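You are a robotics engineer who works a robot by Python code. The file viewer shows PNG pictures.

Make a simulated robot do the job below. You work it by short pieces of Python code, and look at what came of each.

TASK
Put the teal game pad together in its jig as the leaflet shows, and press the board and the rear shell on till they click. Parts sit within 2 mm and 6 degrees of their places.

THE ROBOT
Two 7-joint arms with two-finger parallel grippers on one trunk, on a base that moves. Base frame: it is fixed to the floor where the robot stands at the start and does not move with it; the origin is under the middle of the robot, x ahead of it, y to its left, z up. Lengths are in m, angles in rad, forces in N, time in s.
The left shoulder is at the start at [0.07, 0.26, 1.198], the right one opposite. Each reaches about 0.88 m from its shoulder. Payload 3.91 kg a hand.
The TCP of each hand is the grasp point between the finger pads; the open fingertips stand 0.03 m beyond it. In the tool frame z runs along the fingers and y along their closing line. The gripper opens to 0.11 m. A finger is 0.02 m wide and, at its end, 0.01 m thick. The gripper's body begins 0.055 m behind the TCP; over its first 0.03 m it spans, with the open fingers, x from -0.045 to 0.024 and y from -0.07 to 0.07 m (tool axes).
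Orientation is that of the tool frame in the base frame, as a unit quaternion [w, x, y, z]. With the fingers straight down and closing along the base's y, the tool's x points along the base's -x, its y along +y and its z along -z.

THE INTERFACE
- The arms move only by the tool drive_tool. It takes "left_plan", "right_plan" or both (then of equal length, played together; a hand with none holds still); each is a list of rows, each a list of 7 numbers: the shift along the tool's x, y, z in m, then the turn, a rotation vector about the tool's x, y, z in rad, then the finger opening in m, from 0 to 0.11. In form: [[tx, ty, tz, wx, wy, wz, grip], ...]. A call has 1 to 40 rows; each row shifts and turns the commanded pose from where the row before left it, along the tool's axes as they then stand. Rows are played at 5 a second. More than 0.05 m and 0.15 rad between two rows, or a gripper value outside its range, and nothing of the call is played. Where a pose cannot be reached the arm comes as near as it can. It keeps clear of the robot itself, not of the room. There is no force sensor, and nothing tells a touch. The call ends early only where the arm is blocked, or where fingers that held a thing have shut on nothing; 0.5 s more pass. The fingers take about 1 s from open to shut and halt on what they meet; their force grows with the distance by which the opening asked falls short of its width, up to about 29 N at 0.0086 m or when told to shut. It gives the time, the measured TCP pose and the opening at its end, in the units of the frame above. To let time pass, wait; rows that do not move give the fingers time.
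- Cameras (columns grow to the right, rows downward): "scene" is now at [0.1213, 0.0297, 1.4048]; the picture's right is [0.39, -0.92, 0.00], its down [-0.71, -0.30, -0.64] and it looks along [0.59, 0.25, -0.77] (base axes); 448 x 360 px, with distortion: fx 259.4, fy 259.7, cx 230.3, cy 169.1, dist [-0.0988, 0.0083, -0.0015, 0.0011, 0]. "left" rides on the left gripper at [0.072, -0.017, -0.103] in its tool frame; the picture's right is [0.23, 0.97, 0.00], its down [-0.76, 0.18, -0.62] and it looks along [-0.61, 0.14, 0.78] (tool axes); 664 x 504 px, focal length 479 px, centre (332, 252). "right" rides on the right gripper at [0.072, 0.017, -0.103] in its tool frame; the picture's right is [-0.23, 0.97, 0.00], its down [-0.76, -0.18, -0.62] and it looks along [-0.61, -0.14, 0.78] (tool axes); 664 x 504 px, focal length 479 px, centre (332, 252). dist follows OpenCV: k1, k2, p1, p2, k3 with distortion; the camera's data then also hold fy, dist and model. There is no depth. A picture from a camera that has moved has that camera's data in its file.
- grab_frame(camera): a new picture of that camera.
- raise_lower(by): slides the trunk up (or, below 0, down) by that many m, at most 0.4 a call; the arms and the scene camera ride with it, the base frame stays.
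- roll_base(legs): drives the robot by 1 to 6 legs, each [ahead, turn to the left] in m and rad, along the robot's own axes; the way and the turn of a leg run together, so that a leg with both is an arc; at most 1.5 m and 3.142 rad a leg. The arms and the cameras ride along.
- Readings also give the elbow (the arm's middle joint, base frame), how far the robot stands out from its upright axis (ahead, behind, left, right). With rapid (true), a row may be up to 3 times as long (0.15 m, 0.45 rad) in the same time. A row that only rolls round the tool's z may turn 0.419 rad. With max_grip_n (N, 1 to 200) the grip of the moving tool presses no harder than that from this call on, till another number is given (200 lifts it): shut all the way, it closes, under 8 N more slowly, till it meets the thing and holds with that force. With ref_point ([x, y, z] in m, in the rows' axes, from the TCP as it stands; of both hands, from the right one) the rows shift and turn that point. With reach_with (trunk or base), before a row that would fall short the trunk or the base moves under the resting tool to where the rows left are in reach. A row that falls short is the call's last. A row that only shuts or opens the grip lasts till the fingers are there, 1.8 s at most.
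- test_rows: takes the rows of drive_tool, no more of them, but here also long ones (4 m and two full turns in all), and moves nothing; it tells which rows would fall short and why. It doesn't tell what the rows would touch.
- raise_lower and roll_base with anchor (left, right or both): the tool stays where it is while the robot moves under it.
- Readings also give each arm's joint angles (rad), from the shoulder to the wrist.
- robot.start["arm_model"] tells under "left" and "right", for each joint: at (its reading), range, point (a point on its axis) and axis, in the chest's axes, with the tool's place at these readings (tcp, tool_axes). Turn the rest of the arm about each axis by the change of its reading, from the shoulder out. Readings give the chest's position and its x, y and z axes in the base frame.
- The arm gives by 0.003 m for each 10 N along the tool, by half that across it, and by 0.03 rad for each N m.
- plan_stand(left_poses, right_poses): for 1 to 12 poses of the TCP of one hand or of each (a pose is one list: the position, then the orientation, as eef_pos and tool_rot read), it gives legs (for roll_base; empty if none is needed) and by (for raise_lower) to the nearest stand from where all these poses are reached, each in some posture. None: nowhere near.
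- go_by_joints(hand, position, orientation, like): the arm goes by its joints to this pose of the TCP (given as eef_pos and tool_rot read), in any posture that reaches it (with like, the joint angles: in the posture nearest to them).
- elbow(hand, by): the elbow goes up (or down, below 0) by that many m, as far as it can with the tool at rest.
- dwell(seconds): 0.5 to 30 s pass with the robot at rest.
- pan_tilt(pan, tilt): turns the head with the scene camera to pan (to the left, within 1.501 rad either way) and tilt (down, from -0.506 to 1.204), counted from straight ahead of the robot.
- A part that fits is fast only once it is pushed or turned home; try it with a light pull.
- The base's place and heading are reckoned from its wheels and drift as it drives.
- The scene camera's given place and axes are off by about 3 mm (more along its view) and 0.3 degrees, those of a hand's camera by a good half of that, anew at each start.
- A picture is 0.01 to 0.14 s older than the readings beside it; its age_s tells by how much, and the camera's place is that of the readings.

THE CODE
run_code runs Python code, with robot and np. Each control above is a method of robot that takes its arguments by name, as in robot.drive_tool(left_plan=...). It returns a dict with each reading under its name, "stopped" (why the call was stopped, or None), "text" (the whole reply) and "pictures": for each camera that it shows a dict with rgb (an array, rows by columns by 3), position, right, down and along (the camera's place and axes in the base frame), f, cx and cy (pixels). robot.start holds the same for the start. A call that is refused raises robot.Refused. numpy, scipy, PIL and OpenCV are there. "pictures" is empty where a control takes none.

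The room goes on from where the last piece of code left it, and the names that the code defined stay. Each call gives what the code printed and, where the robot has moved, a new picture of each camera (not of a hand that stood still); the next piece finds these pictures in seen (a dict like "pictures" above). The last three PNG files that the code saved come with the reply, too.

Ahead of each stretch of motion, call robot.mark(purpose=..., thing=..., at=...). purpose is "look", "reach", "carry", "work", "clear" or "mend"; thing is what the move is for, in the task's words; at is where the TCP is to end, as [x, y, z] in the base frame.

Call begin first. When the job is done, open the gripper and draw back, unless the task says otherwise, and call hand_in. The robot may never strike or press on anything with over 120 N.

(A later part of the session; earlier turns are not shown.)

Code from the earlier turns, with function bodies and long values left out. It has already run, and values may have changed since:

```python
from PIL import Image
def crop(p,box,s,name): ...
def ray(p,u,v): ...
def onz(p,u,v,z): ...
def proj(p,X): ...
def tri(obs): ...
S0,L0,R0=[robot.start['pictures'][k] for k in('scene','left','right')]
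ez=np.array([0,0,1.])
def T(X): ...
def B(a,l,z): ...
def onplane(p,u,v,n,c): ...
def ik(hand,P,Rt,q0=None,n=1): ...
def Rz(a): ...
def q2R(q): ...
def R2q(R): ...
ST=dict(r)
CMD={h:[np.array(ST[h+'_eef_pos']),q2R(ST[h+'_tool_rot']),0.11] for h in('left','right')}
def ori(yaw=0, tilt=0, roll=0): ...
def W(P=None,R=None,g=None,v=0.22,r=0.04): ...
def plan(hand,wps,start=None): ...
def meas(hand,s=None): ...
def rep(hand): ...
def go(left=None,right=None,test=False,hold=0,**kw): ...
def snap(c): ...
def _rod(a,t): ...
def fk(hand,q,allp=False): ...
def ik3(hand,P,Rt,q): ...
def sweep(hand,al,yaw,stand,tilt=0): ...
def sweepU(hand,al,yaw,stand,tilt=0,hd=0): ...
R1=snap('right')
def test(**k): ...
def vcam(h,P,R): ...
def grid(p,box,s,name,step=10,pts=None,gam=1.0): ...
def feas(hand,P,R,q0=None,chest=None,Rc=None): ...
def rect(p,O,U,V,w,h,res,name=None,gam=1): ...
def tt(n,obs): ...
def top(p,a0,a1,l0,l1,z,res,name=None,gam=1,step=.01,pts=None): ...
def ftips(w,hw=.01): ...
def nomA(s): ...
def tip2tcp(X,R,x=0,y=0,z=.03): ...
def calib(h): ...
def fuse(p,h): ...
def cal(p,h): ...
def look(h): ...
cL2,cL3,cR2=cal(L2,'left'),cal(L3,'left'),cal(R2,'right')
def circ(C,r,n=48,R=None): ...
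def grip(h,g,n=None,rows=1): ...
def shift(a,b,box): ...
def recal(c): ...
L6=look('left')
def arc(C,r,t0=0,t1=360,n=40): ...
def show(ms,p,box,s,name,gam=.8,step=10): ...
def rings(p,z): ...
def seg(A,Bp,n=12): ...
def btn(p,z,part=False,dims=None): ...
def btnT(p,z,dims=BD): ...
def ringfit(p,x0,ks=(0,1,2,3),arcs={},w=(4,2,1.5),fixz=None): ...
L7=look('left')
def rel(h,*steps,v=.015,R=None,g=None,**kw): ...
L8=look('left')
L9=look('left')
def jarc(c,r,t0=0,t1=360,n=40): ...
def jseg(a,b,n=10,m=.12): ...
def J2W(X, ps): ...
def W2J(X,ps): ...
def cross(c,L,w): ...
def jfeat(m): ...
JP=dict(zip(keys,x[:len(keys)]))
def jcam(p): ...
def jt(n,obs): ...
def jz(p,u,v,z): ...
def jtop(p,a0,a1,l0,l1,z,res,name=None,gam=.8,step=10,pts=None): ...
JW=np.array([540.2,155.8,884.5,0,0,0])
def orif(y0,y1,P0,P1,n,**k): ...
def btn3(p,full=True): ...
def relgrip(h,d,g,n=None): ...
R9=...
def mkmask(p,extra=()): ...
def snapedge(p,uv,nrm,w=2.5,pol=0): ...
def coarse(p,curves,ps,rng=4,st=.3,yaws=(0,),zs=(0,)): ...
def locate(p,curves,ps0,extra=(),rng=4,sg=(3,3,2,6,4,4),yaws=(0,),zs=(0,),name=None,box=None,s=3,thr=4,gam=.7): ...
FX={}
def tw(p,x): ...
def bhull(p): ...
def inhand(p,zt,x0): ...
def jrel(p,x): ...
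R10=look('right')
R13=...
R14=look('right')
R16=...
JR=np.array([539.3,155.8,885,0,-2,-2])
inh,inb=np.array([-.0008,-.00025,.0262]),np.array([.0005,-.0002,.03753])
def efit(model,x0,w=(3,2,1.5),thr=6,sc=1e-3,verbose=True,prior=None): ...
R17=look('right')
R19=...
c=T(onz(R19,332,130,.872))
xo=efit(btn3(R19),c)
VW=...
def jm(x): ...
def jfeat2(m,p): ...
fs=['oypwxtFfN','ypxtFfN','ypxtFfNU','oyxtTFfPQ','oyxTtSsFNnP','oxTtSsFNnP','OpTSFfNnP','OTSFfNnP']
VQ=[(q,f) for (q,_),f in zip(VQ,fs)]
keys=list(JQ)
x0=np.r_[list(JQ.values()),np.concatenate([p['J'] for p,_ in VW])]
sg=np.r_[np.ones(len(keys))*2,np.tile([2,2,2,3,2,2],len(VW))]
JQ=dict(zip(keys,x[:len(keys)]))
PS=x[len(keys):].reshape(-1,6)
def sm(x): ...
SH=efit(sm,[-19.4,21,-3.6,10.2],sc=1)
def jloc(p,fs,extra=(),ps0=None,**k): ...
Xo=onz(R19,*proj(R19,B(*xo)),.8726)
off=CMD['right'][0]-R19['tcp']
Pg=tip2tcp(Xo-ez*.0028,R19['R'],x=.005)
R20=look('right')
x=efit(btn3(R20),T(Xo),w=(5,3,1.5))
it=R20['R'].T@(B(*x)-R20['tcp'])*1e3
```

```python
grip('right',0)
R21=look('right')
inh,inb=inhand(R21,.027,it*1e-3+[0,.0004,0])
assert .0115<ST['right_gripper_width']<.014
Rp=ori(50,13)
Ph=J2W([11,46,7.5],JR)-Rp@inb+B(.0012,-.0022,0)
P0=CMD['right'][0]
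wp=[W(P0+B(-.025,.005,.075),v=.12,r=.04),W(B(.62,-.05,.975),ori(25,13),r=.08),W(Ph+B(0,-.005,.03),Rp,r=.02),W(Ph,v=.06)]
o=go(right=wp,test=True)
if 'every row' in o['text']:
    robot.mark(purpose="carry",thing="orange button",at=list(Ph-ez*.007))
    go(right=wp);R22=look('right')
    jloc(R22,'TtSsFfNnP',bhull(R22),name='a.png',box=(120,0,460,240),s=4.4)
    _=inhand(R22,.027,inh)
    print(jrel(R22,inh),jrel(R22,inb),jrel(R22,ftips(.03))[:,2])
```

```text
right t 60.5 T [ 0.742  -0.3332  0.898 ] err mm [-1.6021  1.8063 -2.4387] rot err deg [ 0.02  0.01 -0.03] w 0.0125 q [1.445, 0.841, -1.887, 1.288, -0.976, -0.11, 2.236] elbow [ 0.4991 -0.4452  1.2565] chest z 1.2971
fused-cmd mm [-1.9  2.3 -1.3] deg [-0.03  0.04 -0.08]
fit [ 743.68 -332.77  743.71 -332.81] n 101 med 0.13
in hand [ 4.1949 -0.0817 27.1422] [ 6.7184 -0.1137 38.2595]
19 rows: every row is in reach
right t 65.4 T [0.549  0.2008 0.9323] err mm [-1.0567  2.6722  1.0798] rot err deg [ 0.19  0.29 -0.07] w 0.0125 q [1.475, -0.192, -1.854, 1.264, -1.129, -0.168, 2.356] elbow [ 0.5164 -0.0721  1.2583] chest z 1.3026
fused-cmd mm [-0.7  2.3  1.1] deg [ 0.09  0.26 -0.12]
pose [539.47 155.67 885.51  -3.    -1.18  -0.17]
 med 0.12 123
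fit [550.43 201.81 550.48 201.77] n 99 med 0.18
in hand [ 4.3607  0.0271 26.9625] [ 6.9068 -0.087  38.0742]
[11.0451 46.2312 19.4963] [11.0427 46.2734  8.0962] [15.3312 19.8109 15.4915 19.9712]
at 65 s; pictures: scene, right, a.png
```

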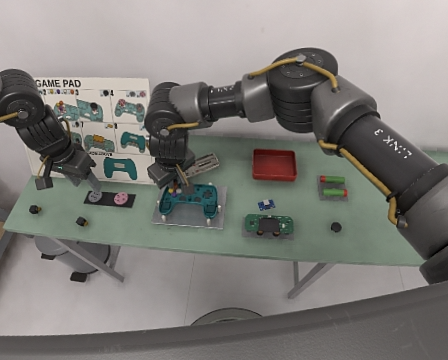

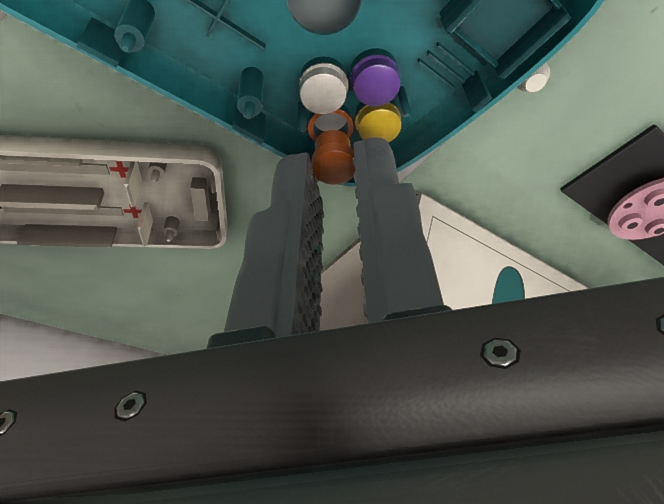

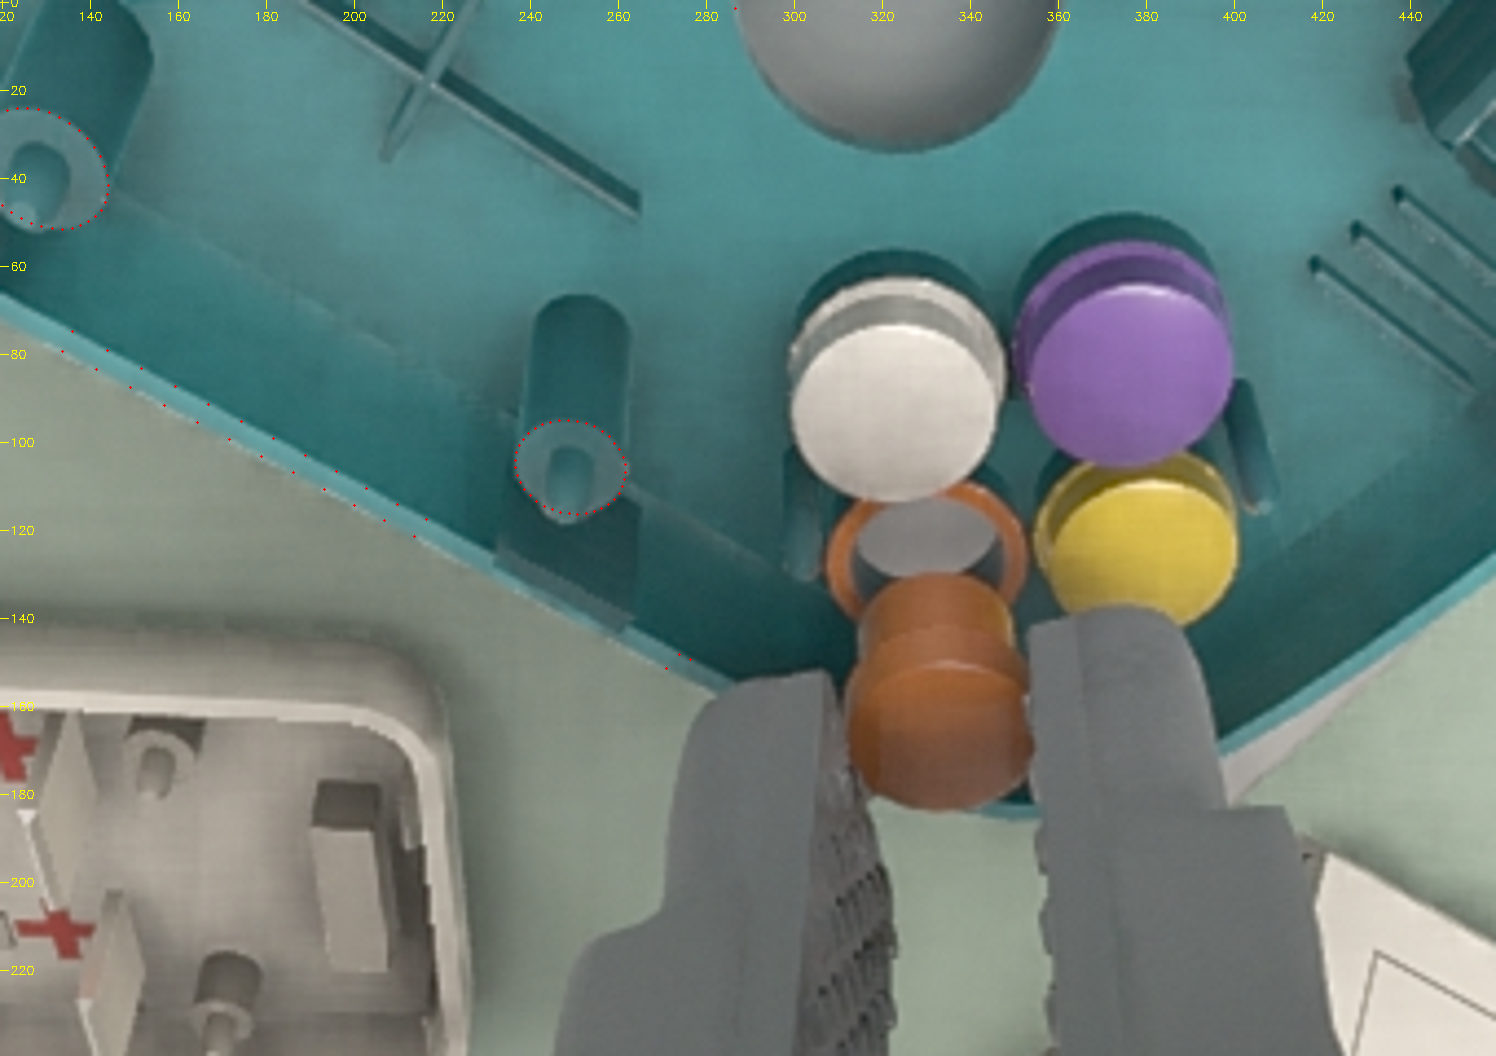

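```python
jloc(R22,'TtFfUo',bhull(R22));e=jrel(R22,inb);print(e)
rel('right',(11-e[0],46-e[1],-3),(0,0,3-e[2]+.3),v=.012)
R23=look('right');jloc(R23,'TtSFfUo',bhull(R23),name='a.png',box=(220,60,420,210),s=5.5)
_=inhand(R23,.027,inh);print(jrel(R23,inh),jrel(R23,inb),jrel(R23,ftips(.03))[:,2])
```

```text
pose [539.22 155.61 885.85  -0.37   0.97   2.11]
 med 0.16 196
[11.3917 46.3271  7.6773]
right t 66.9 T [0.5476 0.2013 0.9247] err mm [-2.0782  3.5118  0.857 ] rot err deg [0.07 0.25 0.01] w 0.0125 q [1.461, -0.195, -1.862, 1.253, -1.121, -0.178, 2.349] elbow [ 0.514  -0.0699  1.2513] chest z 1.3027
fused-cmd mm [-1.4  3.6  1.1] deg [ 0.04  0.18 -0.05]
pose [539.15 156.82 885.94   3.22   1.63   5.86]
 med 0.16 169
fit [549.51 202.86 549.57 202.84] n 97 med 0.14
in hand [ 4.2718 -0.0629 26.9824] [ 6.7947 -0.1464 38.0996]
[10.5306 46.0995 11.6254] [10.6122 46.1003  0.2256] [ 7.5691 12.0874  7.4907 12.0089]
at 67 s; pictures: scene, right, a.png
```

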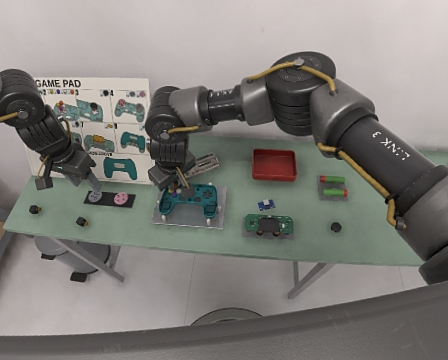

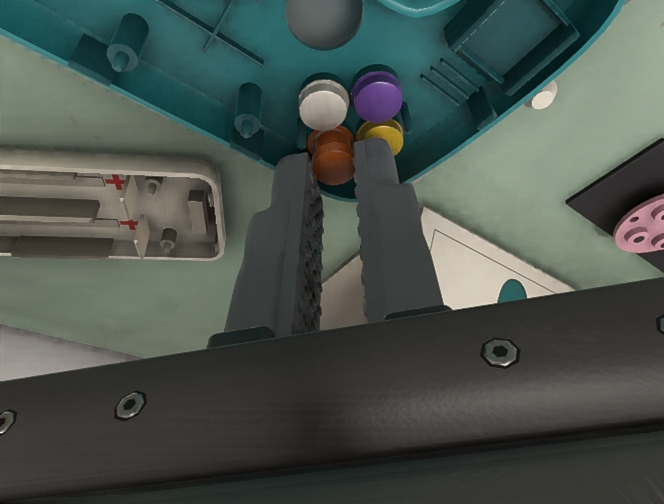

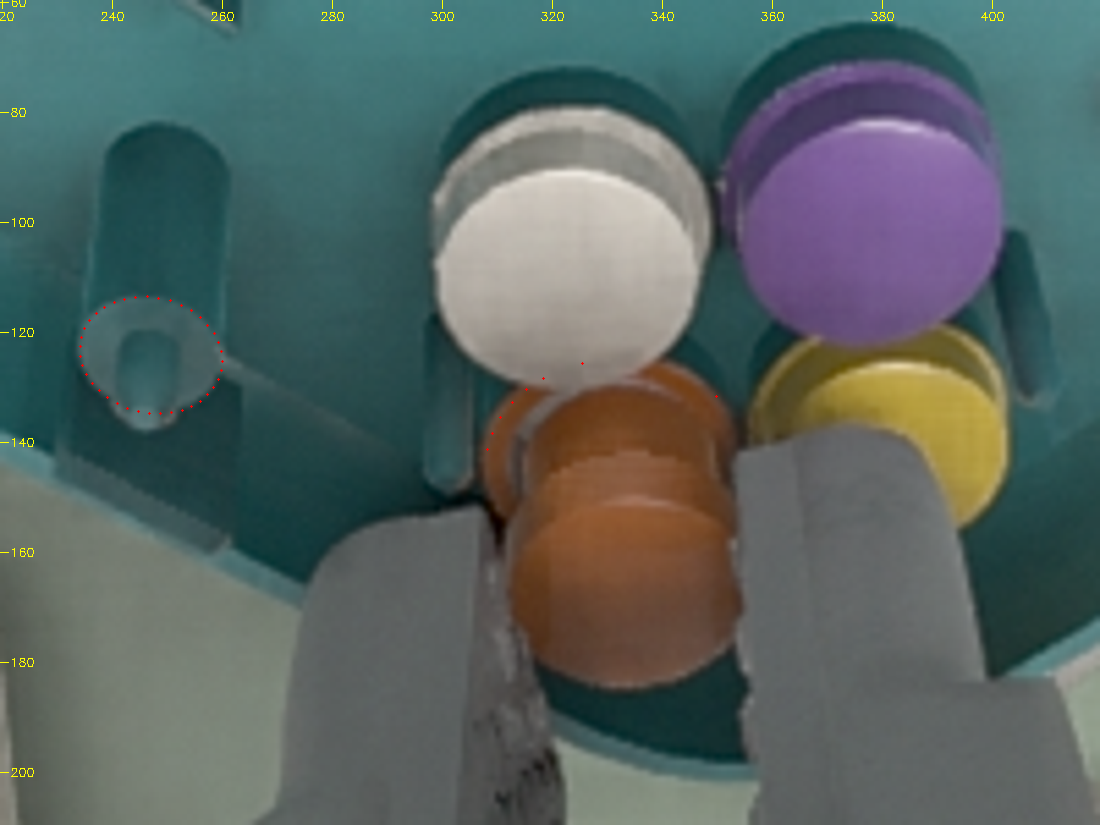

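```python
robot.mark(purpose="clear",thing="orange button",at=list(CMD['right'][0]+ez*.05))
grip('right',.0165)
R24=look('right')
grid(R24,(240,60,420,210),4.5,'a.png',gam=.6)
ims=[]
for p,uv in((R0,(385,162.5)),(R1,(378,120)),(cR2,(120,10))):
    c=T(onz(p,*uv,.871));print(c,T(p['position']));ims.append(top(p,c[0]-.025,c[0]+.025,c[1]-.025,c[1]+.025,.871,.0001,None,.55)[:500,:500])
Image.fromarray(np.hstack(ims)).save('b.png')
```

```text
right t 67.7 T [0.5474 0.2009 0.9248] err mm [-2.2853  3.1553  0.957 ] rot err deg [ 0.05  0.36 -0.08] w 0.0164 q [1.461, -0.194, -1.861, 1.255, -1.121, -0.178, 2.349] elbow [ 0.5147 -0.0675  1.2542] chest z 1.3026
fused-cmd mm [-1.5  3.2  1.2] deg [ 0.03  0.29 -0.09]
[ 0.4738 -0.2325  0.871 ] [ 0.2607 -0.1707  1.2781]
[ 0.4748 -0.2335  0.871 ] [ 0.2612 -0.1714  1.3797]
[ 0.4722 -0.2419  0.871 ] [ 0.3714 -0.034   1.378 ]
at 68 s; pictures: scene, right, a.png, b.png
```

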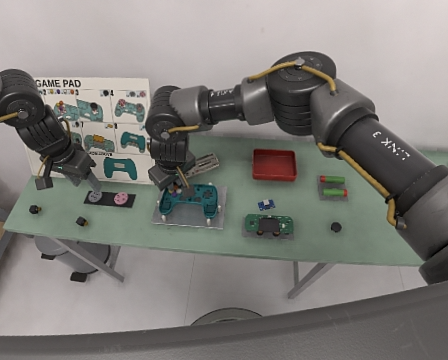

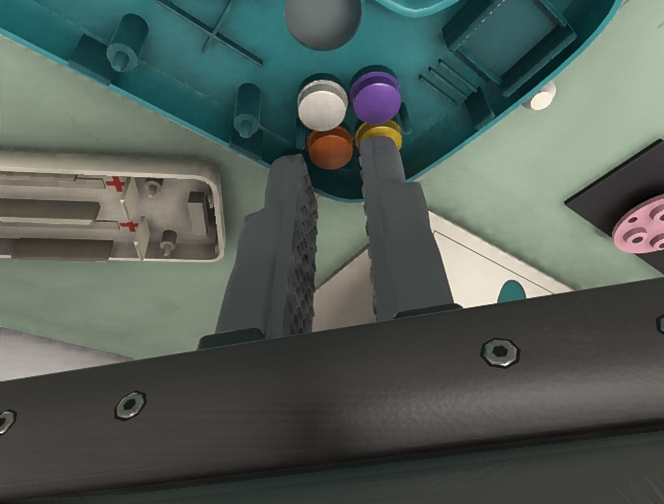

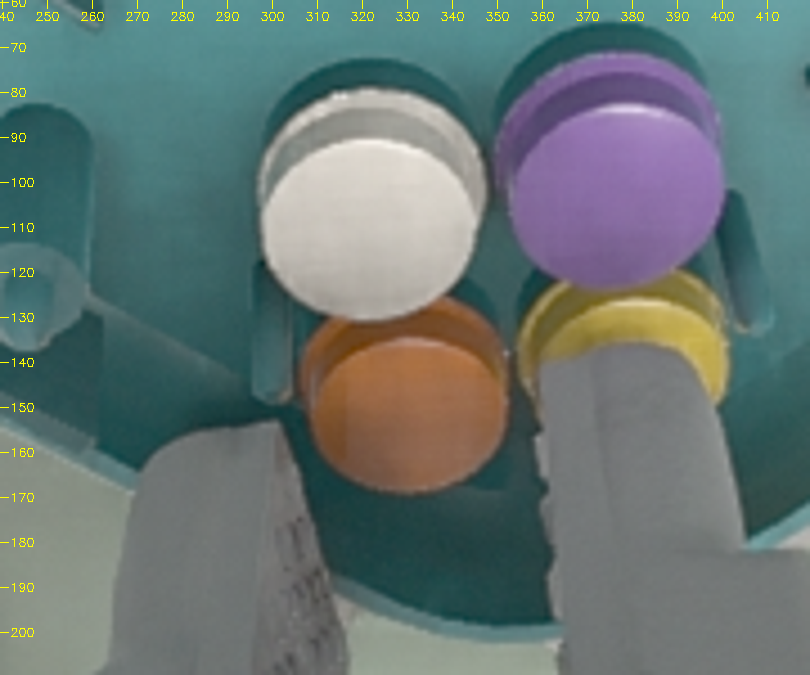

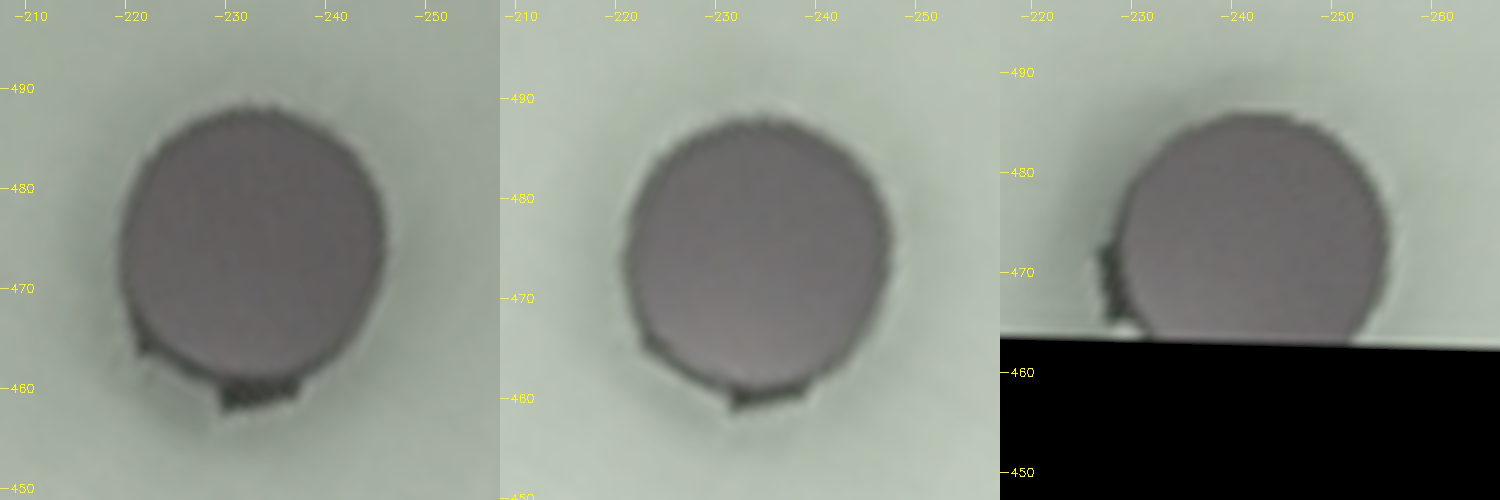

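```python
Rg=ori(153,0);Xd=B(.473,-.2405,.871)
Ph=tip2tcp(Xd+B(0,0,.02),Rg)+B(.0012,-.0022,.001)
P0=CMD['right'][0]
wp=[W(P0+ez*.055,v=.12,r=.03),W(Ph+B(.005,.01,.035),ori(150,0),.04,r=.03),W(Ph,Rg,v=.08)]
o=go(right=wp,test=True)
if 'every row' in o['text']:
    robot.mark(purpose="reach",thing="D-pad",at=list(Xd+ez*.027))
    go(right=wp);R25=look('right')
    grid(R25,(270,70,410,210),7,'a.png',gam=.5,pts=[proj(R25,circ(Xd,.0133))])
```

```text
19 rows: every row is in reach
right t 71.9 T [ 0.4731 -0.2408  0.9221] err mm [-1.15    1.9151  0.1   ] rot err deg [-0.06  0.15 -0.01] w 0.0398 q [1.583, 0.857, -2.124, 2.286, -1.138, -0.337, 0.456] elbow [ 0.4975 -0.4495  1.2904] chest z 1.3007
fused-cmd mm [-1.3  2.2  0.2] deg [-0.07  0.15 -0.01]
at 72 s; pictures: scene, right, a.png
```

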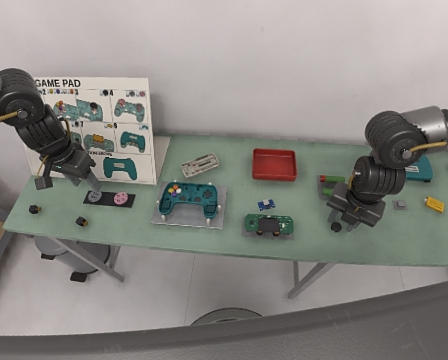

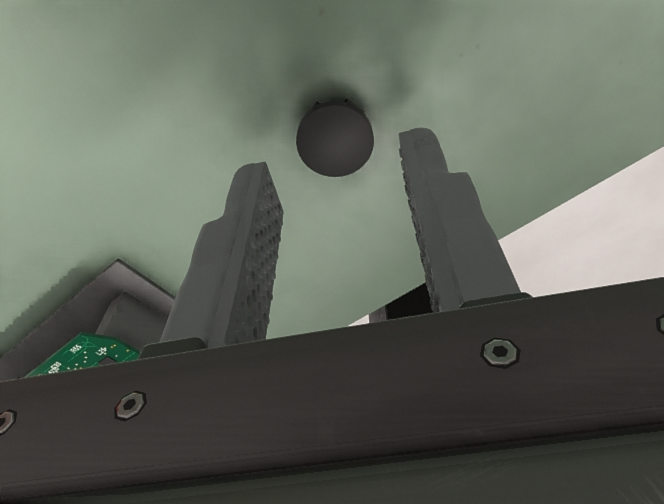

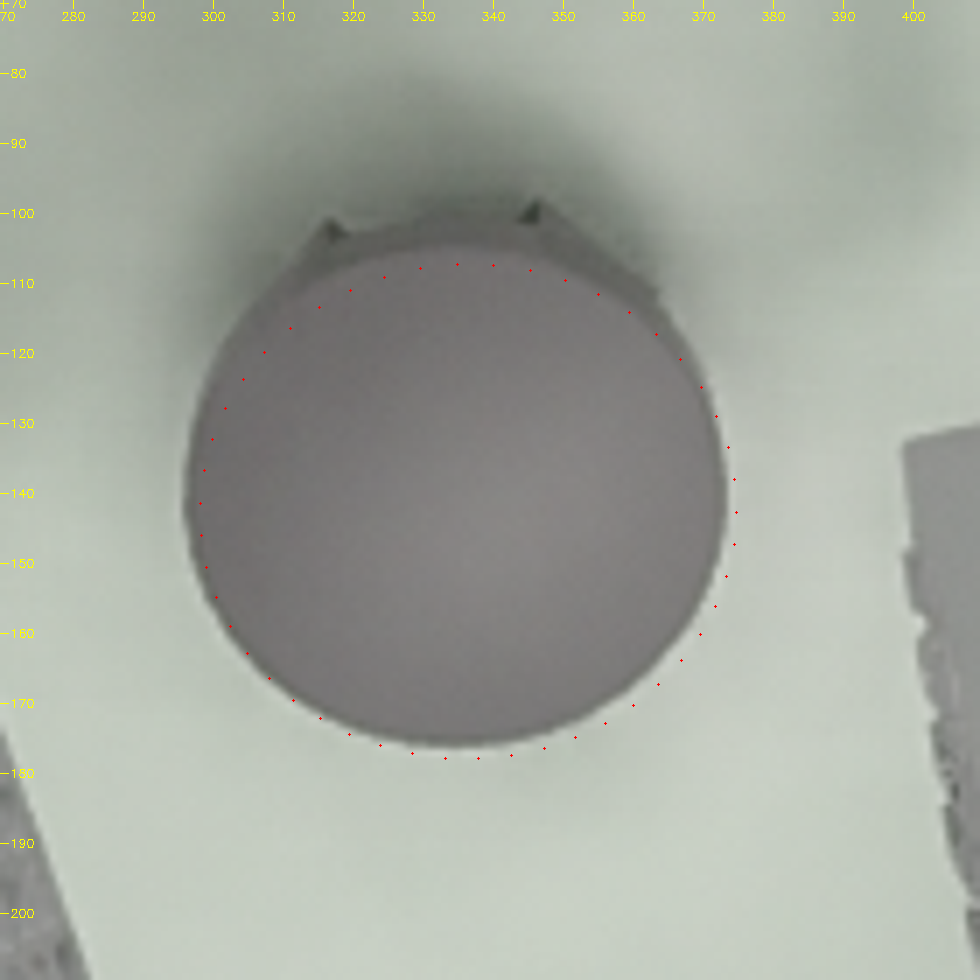

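```python
def disc(p,z,t0=0,t1=360):
    def m(x):
        C=B(x[0],x[1],z);d=T(p['position']-C);t=np.degrees(np.arctan2(d[1],d[0]))
        return [(p,arc(C,x[2],t+95,t+265,60)),(p,arc(C,x[2],t-50,t+50,30))]
    return m
c=T(onz(R25,334.7,140.5,.871));xd=efit(disc(R25,.871),[c[0],c[1],.0135],thr=3)
for p,uv in((R0,(385,162.5)),(R1,(378,120)),(cR2,(120,10))):
    c=T(onz(p,*uv,.871));efit(lambda x:[(p,arc(B(x[0],x[1],.871),x[2],-120,80,60))],[c[0],c[1],.0133],w=(1.5,1))
for H in(.010,.011,.012,.013):
    Q=[T(onz(R25,*uv,.871-H))[:2]-xd[:2] for uv in((316.8,100.3),(346.3,97.7),(363.8,110.5))]
    print(H,[(round(np.linalg.norm(q)*1e3,2),round(np.degrees(np.arctan2(q[1],q[0])),1)) for q in Q],np.linalg.norm(Q[0]-Q[1]),np.linalg.norm(Q[2]-Q[1]))
```

```text
fit [ 473.91 -240.45   13.4 ] n 87 med 0.09
fit [ 474.71 -232.82   13.48] n 60 med 0.05
fit [ 474.66 -234.31   13.51] n 60 med 0.05
fit [ 472.18 -242.07   13.95] n 60 med 0.1
0.01 [(np.float64(12.71), np.float64(-11.1)), (np.float64(12.71), np.float64(-59.0)), (np.float64(12.75), np.float64(-94.6))] 0.01030631876189203 0.00778506850083621
0.011 [(np.float64(12.39), np.float64(-10.1)), (np.float64(12.36), np.float64(-59.7)), (np.float64(12.58), np.float64(-96.3))] 0.010369346100906458 0.007832677367104421
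0.012 [(np.float64(12.07), np.float64(-9.1)), (np.float64(12.02), np.float64(-60.4)), (np.float64(12.42), np.float64(-98.0))] 0.010432373439920779 0.007880286233372632
0.013 [(np.float64(11.76), np.float64(-8.0)), (np.float64(11.67), np.float64(-61.2)), (np.float64(12.27), np.float64(-99.8))] 0.010495400778935257 0.00792789509964079
at 72 s; pictures: none, as the robot has not moved
```

```python
def dpadm(p,part=False,H=.0117):
    def m(x):
        C=B(*x[:3]);d=T(p['position']-C);t=np.degrees(np.arctan2(d[1],d[0]));e=120 if part else 95
        out=[(p,arc(C,.0135,t+e,t+360-e,60)),(p,arc(C,.0135,t-50,t+50,30))]
        ps=[*(x[:3]*1e3),x[3]*1e3]
        for k in range(4):
            ang=x[3]+k*np.pi/2
            if np.cos(ang-np.radians(t))>.5:
                out.append((p,J2W(jseg((11.5,-4,-H*1e3),(11.5,4,-H*1e3),14,.06)@Rz(k*np.pi/2).T,ps)))
        return out
    return m
Xd=onz(R25,*proj(R25,B(xd[0],xd[1],.871)),.8702)
off=CMD['right'][0]-R25['tcp']
Pg=tip2tcp(Xd-ez*.0028,R25['R'])
go(right=[W(Pg+off+ez*.010,None,.036,v=.05,r=.005),W(Pg+off,v=.03)])
R26=look('right')
x=efit(dpadm(R26),[*T(Xd),.18],w=(4,2.5,1.5),thr=3);it=R26['R'].T@(B(*x[:3])-R26['tcp'])*1e3;print('in tool',it,np.degrees(x[3]))
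show(dpadm(R26)(x),R26,(270,115,405,230),7,'a.png',gam=.5);
```

```text
right t 73.2 T [ 0.4726 -0.2409  0.897 ] err mm [-2.3566  1.5091 -0.1568] rot err deg [-0.06  0.15  0.1 ] w 0.0356 q [1.513, 0.846, -2.126, 2.227, -1.1, -0.38, 0.403] elbow [ 0.5009 -0.449   1.2702] chest z 1.3007
fused-cmd mm [-1.9  1.8  0.5] deg [-0.09  0.16  0.07]
fit [ 473.13 -240.89  870.67  196.18] n 113 med 0.08
in tool [ 0.1883  0.1702 27.0282] 11.240301513710461
at 73 s; pictures: scene, right, a.png
```

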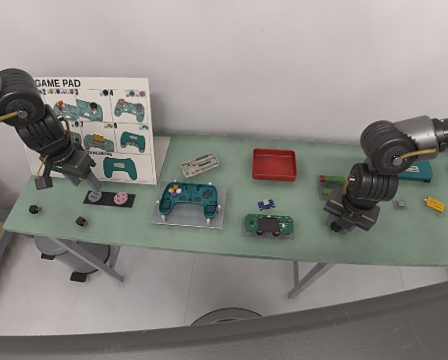

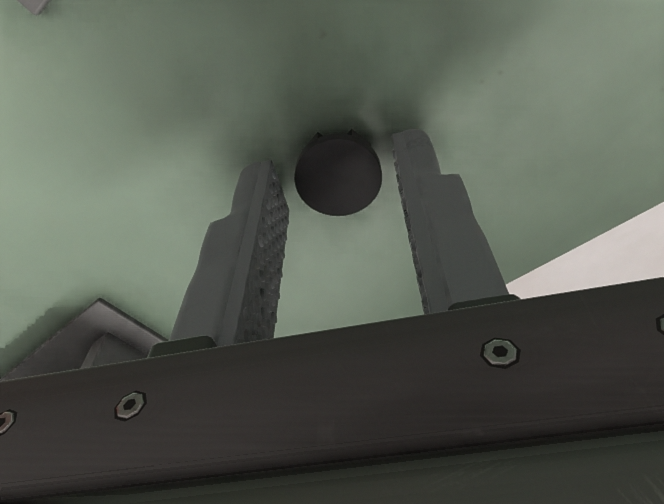

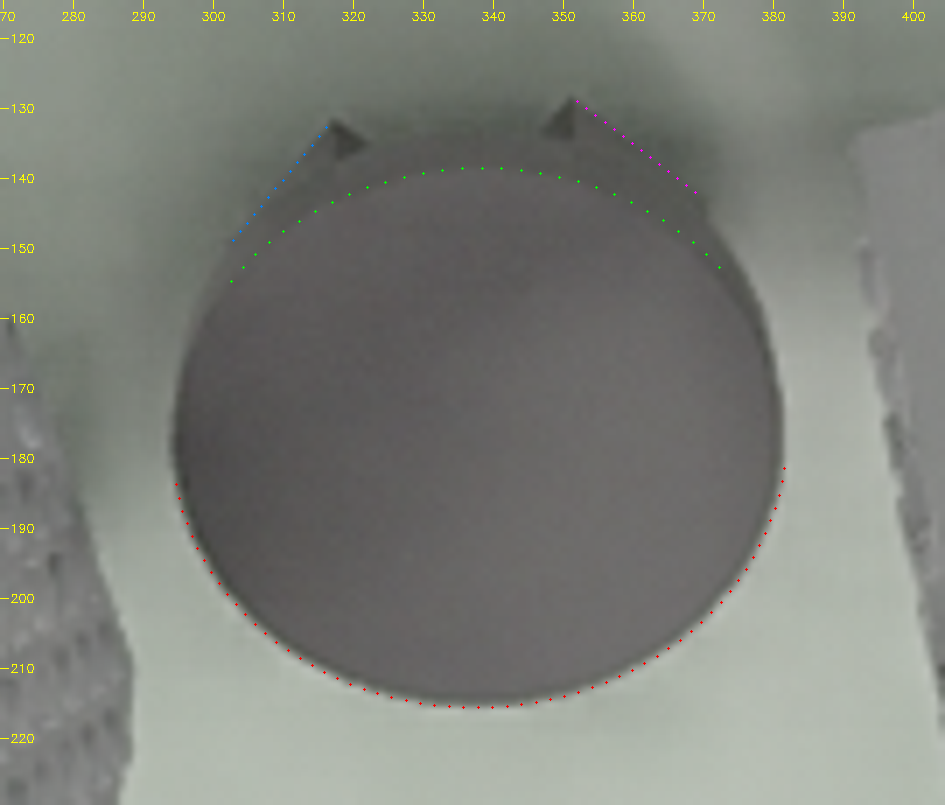

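```python
Q=[T(onz(R26,*uv,x[2]-.0117))[:2]-x[:2] for uv in((316.8,131.3),(351.7,128.2))];print(np.degrees([np.arctan2(q[1],q[0]) for q in Q]).mean()+45)
grip('right',0)
R27=look('right')
x=efit(dpadm(R27,True),[*T(tw(R27,it*1e-3)),x[3]],w=(3,2,1.5),thr=3);inh=R27['R'].T@(B(*x[:3])-R27['tcp']);print('in tool',inh*1e3,np.degrees(x[3]))
assert .024<ST['right_gripper_width']<.028
Rp=ori(153-11,0)
Ph=J2W([0,-46,18.7],JR)-Rp@inh+B(.0014,-.0024,-.0007)
P0=CMD['right'][0]
wp=[W(P0+B(.004,.005,.07),v=.12,r=.04),W(Ph+B(0,-.005,.03),Rp,r=.02),W(Ph,v=.06)]
o=go(right=wp,test=True)
def dhull(p):C=tw(p,inh);return [np.vstack([circ(C,.0137),circ(C-ez*.012,.0124)])]
if 'every row' in o['text']:
    robot.mark(purpose="carry",thing="D-pad",at=list(Ph-ez*.009))
    go(right=wp);R28=look('right')
    jloc(R28,'xTtSsFNnQV',dhull(R28),name='a.png',box=(100,0,520,300),s=3.6)
    x=efit(dpadm(R28,True),[*T(tw(R28,inh)),0],w=(2,1.5),thr=3);print('in tool',R28['R'].T@(B(*x[:3])-R28['tcp'])*1e3,np.degrees(x[3]))
    print(jrel(R28,inh),jrel(R28,ftips(.05)))
```

```text
10.580195643741597
right t 74.2 T [ 0.4729 -0.2409  0.8969] err mm [-2.0406  1.5218 -0.2568] rot err deg [-0.17  0.19  0.1 ] w 0.0259 q [1.513, 0.846, -2.126, 2.225, -1.1, -0.379, 0.401] elbow [ 0.5009 -0.449   1.2702] chest z 1.3007
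fused-cmd mm [-1.6  1.7  0.4] deg [-0.14  0.19  0.07]
fit [ 473.32 -240.49  871.35  173.84] n 111 med 0.14
in tool [-0.0914 -0.2093 26.2364] 9.960474835849995
14 rows: every row is in reach
right t 77.5 T [0.5398 0.1087 0.9293] err mm [-0.8072  1.5063 -0.0284] rot err deg [ 0.2  -0.1  -0.02] w 0.0258 q [1.56, -0.08, -1.976, 1.44, -1.168, 0.037, 0.831] elbow [ 0.5362 -0.1094  1.2852] chest z 1.3021
fused-cmd mm [-1.2  1.6  0.6] deg [ 0.19 -0.16 -0.14]
pose [539.03 155.09 885.23   2.85   1.06  -2.62]
 med 0.26 198
fit [539.56 109.16 903.58  -7.12] n 112 med 0.14
in tool [-0.1095 -0.2689 26.3012] -0.407723870090553
[  0.4273 -45.9709  18.4602] [[ 23.7128 -32.7626  14.7307]
 [  8.0177 -20.3665  14.7553]
 [ -7.2776 -72.0002  14.6371]
 [-22.9727 -59.6041  14.6617]]
at 78 s; pictures: scene, right, a.png
```

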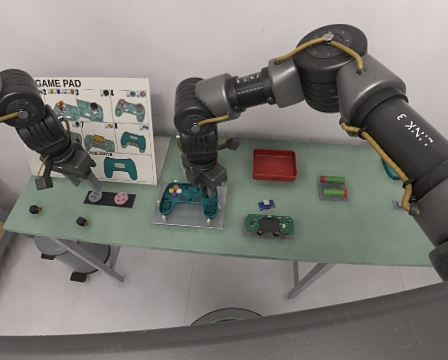

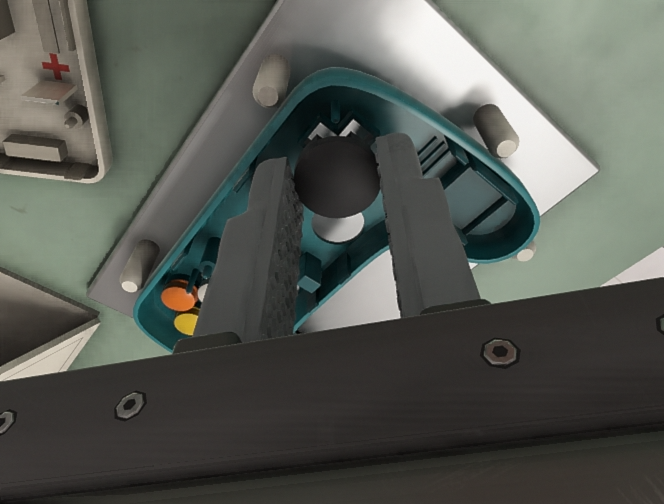

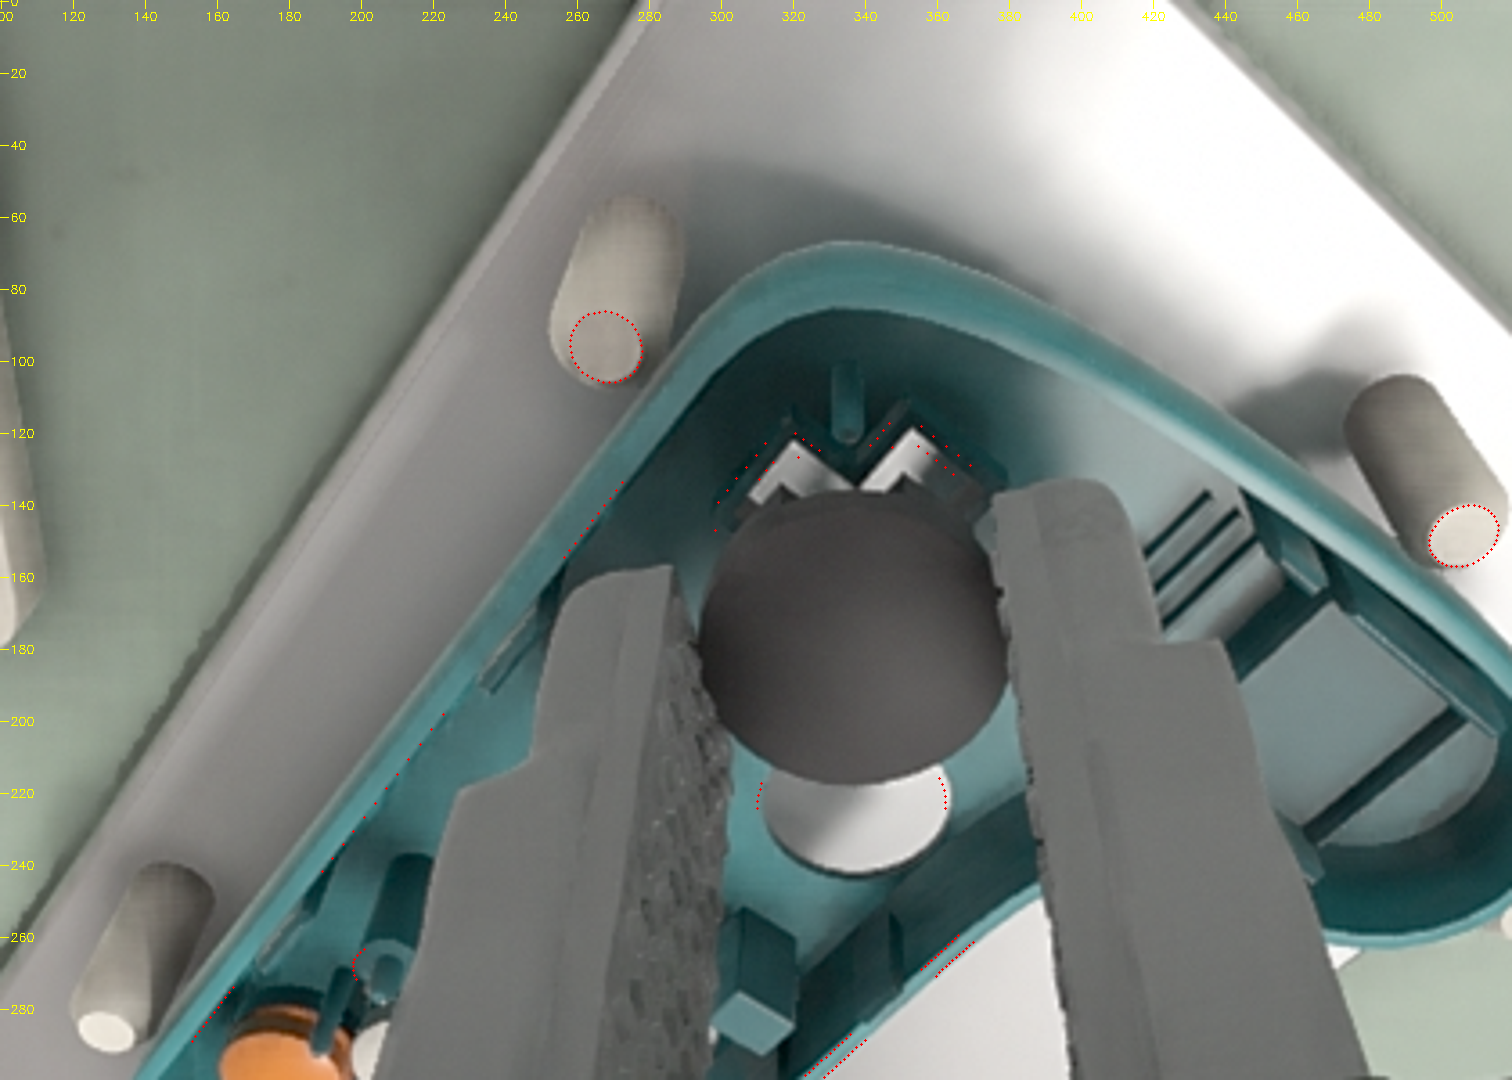

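```python
FX['X']=cross((0,-46,0),11.92,4.43)
FX['z']=[jarc((SH[0],-21,-3.6),10.1,60,230)]
jloc(R28,'XTsFNn',dhull(R28),name='a.png',box=(240,70,420,300),s=4.5,gam=.5)
print(jrel(R28,inh))
for uv in((320.3,121.5),(353,118.5)):print(jz(R28,*uv,0))
print(jz(R28,335.3,120.5,9.1))
for uv in((317,133.5),(350.7,130.7)):print(jz(R28,*uv,jrel(R28,inh)[2]-11.7))
for uv in((268,96),(506.5,148.5),(129,286)):print(jz(R28,*uv,5.1))
```

```text
pose [539.03 154.24 885.31  -3.55  -1.8   -2.81]
 med 0.13 124
[  0.7184 -45.17    18.256 ]
[ 12.061  -50.7138   0.    ]
[  4.5416 -58.111    0.    ]
[ 11.0337 -57.0643   9.1   ]
[ 12.0771 -49.2972   6.556 ]
[  4.4963 -56.6438   6.556 ]
[ 30.5184 -48.9942   5.1   ]
[-38.9282 -83.1119   5.1   ]
[30.1812 50.7933  5.1   ]
at 78 s; pictures: a.png
```

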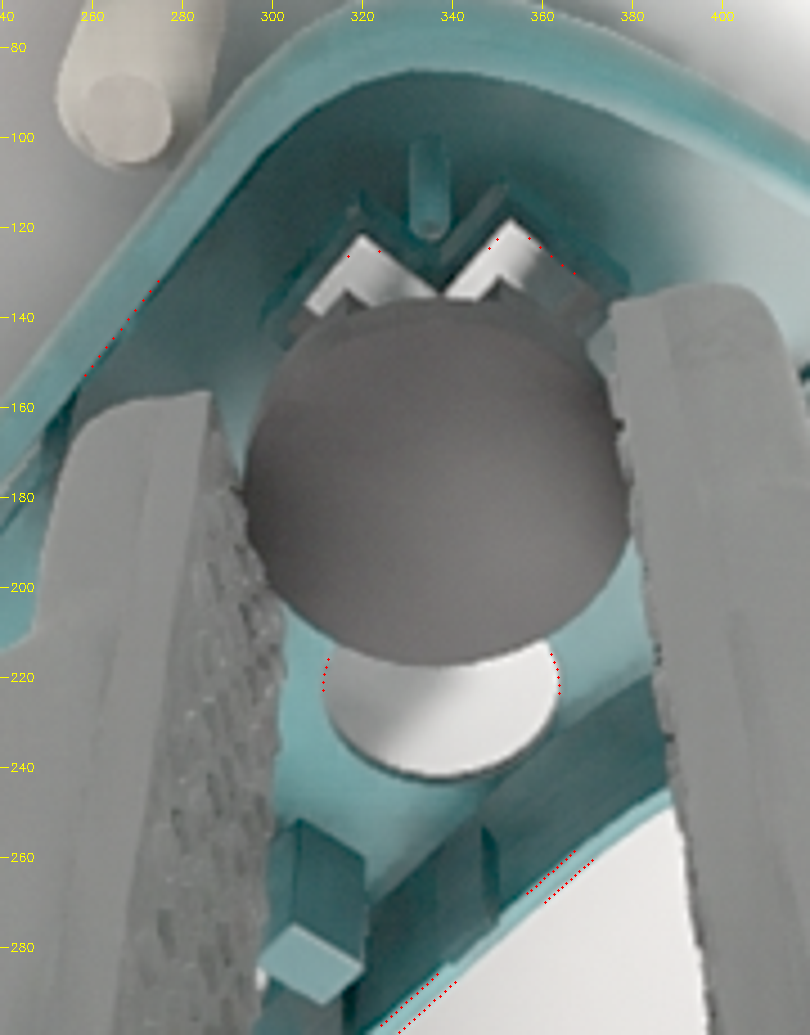

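```python
JR=np.array([539.2,155,885.3,0,-1,-1]);JW=np.array([540.2,155.,884.5,0,2,0])
inh=np.array([-.0003,-.00028,.0266])
rel('right',(-.5,-.85,-2.5),(0,0,-4.9),v=.012)
R29=look('right')
jloc(R29,'XTsFNn',dhull(R29),name='a.png',box=(250,80,420,240),s=5.5,gam=.5)
print(jrel(R29,inh),jrel(R29,ftips(.047)))
x=efit(dpadm(R29,True),[*T(tw(R29,inh)),0],w=(2,1.5),thr=3);print('in tool',R29['R'].T@(B(*x[:3])-R29['tcp'])*1e3)
```

```text
right t 78.7 T [0.5395 0.1079 0.9229] err mm [-0.557   1.4917  0.9716] rot err deg [ 0.2  -0.1  -0.13] w 0.0258 q [1.548, -0.082, -1.981, 1.433, -1.161, 0.028, 0.826] elbow [ 0.5376 -0.106   1.278 ] chest z 1.3021
fused-cmd mm [-1.   1.9  1.3] deg [ 0.17 -0.14 -0.17]
pose [538.77 155.38 884.84  -3.86  -1.86  -2.46]
 med 0.11 106
[  0.5442 -46.6168  11.6973] [[ 22.9448 -34.6227   8.3544]
 [  7.1726 -22.3249   8.4129]
 [ -5.9553 -71.6868   8.1779]
 [-21.7275 -59.3891   8.2364]]
fit [539.34 108.47 897.23   3.51] n 117 med 0.1
in tool [ 0.076  -0.1865 25.995 ]
at 79 s; pictures: scene, right, a.png
```

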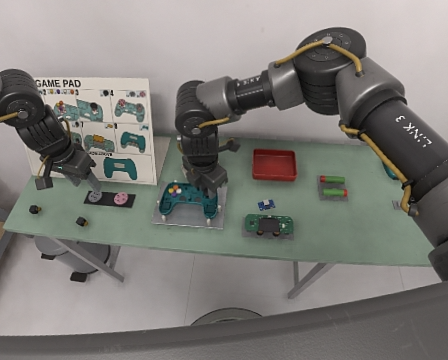

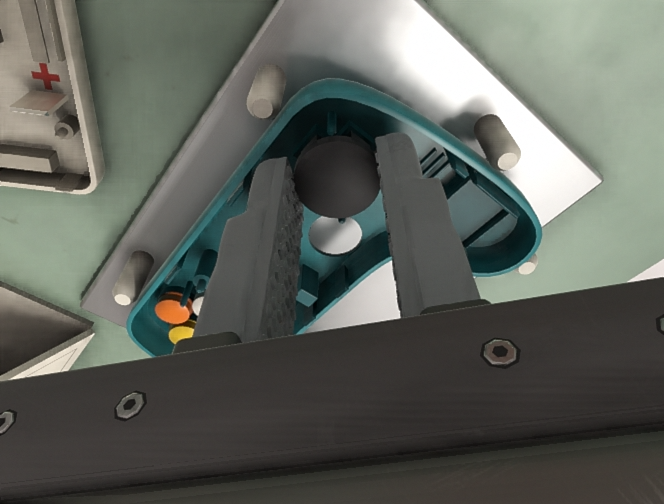

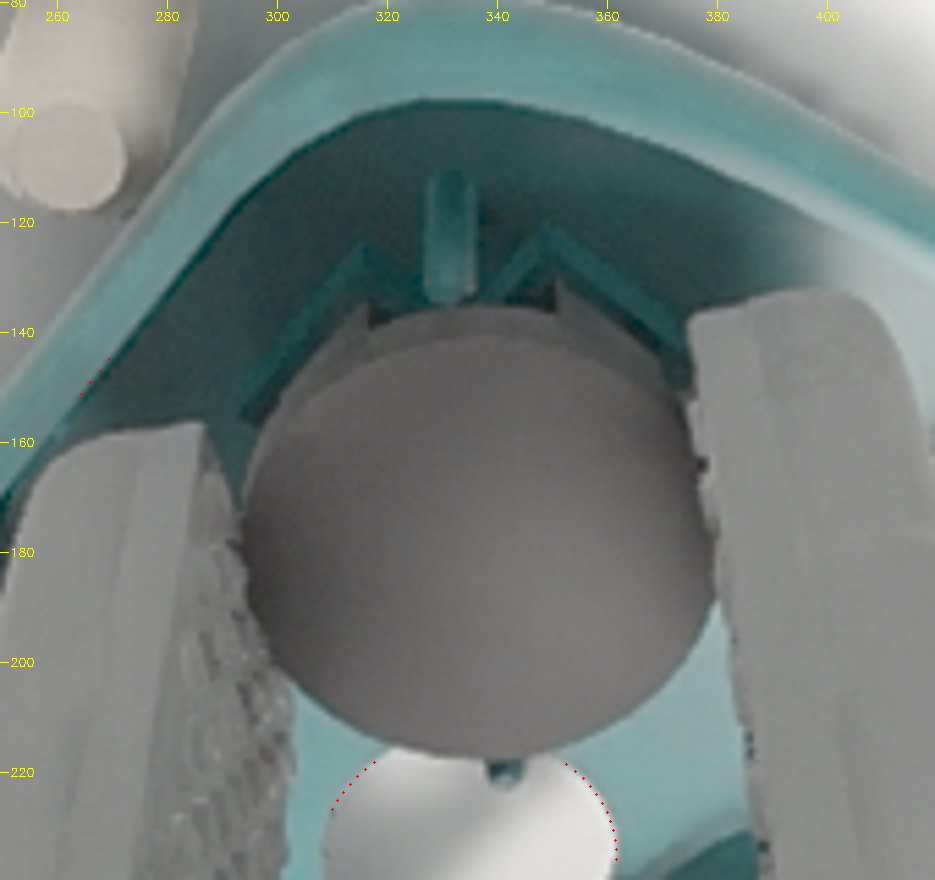

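```python
rel('right',(-.55,.65,-.3),v=.005)
R30=look('right')
jloc(R30,'XTsFNn',dhull(R30),name='a.png',box=(280,100,400,180),s=8,gam=.5)
print(jrel(R30,inh),jrel(R30,ftips(.047))[:,2])
x=efit(dpadm(R30,True),[*T(tw(R30,inh)),0],w=(2,1.5),thr=3);print('in tool',R30['R'].T@(B(*x[:3])-R30['tcp'])*1e3)
```

```text
right t 79.3 T [0.5388 0.1087 0.923 ] err mm [-0.8011  1.6957  1.3716] rot err deg [ 0.2  -0.1  -0.02] w 0.0258 q [1.548, -0.082, -1.981, 1.435, -1.161, 0.028, 0.827] elbow [ 0.5362 -0.1095  1.2817] chest z 1.3021
fused-cmd mm [-1.4  1.1  1.8] deg [ 0.17 -0.15 -0.1 ]
pose [538.11 155.06 885.57  -3.09  -1.72  -2.42]
 med 0.11 105
[  0.2201 -46.4664  11.1721] [7.8329 7.8869 7.6536 7.7076]
fit [538.45 108.26 897.53  -3.47] n 118 med 0.13
in tool [ 0.1475 -0.185  25.8979]
at 79 s; pictures: scene, a.png
```

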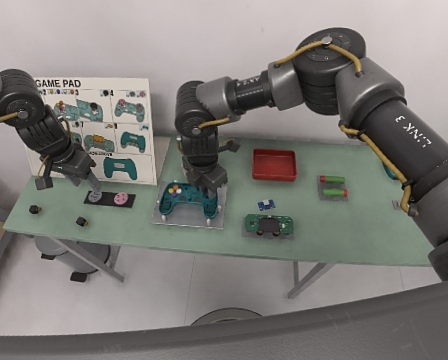

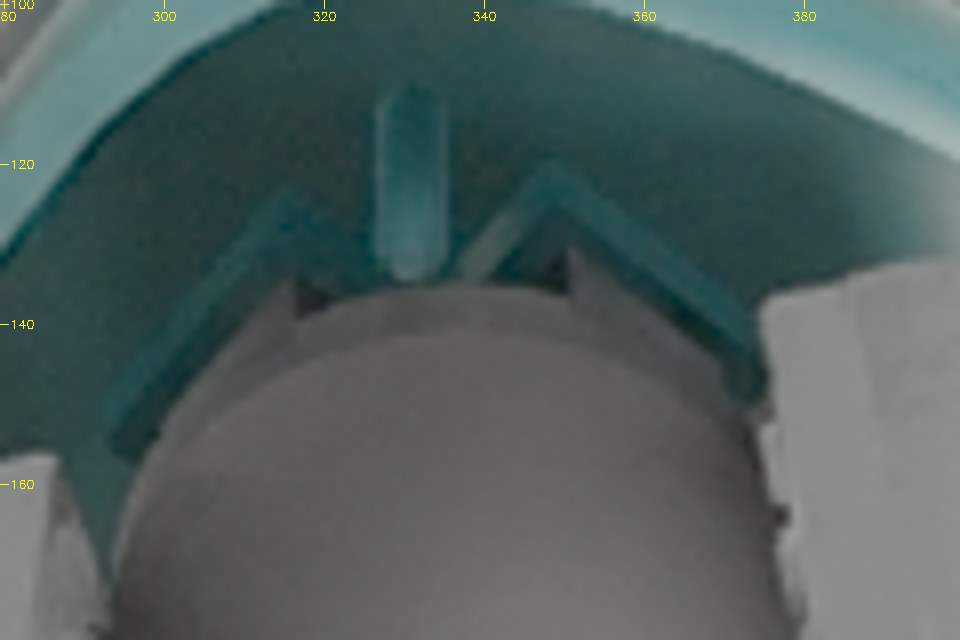

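```python
def avg(h,n=6):
    p=look(h);p['rgb']=np.mean([p['rgb']]+[robot.grab_frame(camera=h)['pictures'][h]['rgb'] for _ in range(n-1)],0).round().astype(np.uint8);return p
a=avg('right');a['J']=R30['J']
a['rgb']=np.clip(a['rgb'].astype(float)*3.5,0,255).astype(np.uint8)
i1=jtop(a,-8,18,-64,-38,0,.035,None,gam=1,step=2,pts=[q[:2] for c in cross((0,-46,0),11.92,4.43)+cross((0,-46,0),13.54,6.06) for q in c])
b=dict(R28);b['rgb']=np.clip(b['rgb'].astype(float)*3.5,0,255).astype(np.uint8)
i2=jtop(b,-8,18,-64,-38,0,.035,None,gam=1,step=2,pts=[q[:2] for c in cross((0,-46,0),11.92,4.43)+cross((0,-46,0),13.54,6.06) for q in c])
Image.fromarray(np.hstack([i1,i2])).save('a.png')
for p in(R28,R29,R30):print(efit(lambda x:[(p,J2W(jarc((x[0],x[1],5.1),3),p['J']))],[-39,-83.1],sc=1,verbose=False))
```

```text
fused-cmd mm [-1.4  1.1  1.8] deg [ 0.17 -0.15 -0.1 ]
[-38.7065 -83.0355]
[-38.7455 -83.0397]
[-38.725  -83.0571]
at 79 s; pictures: a.png
```

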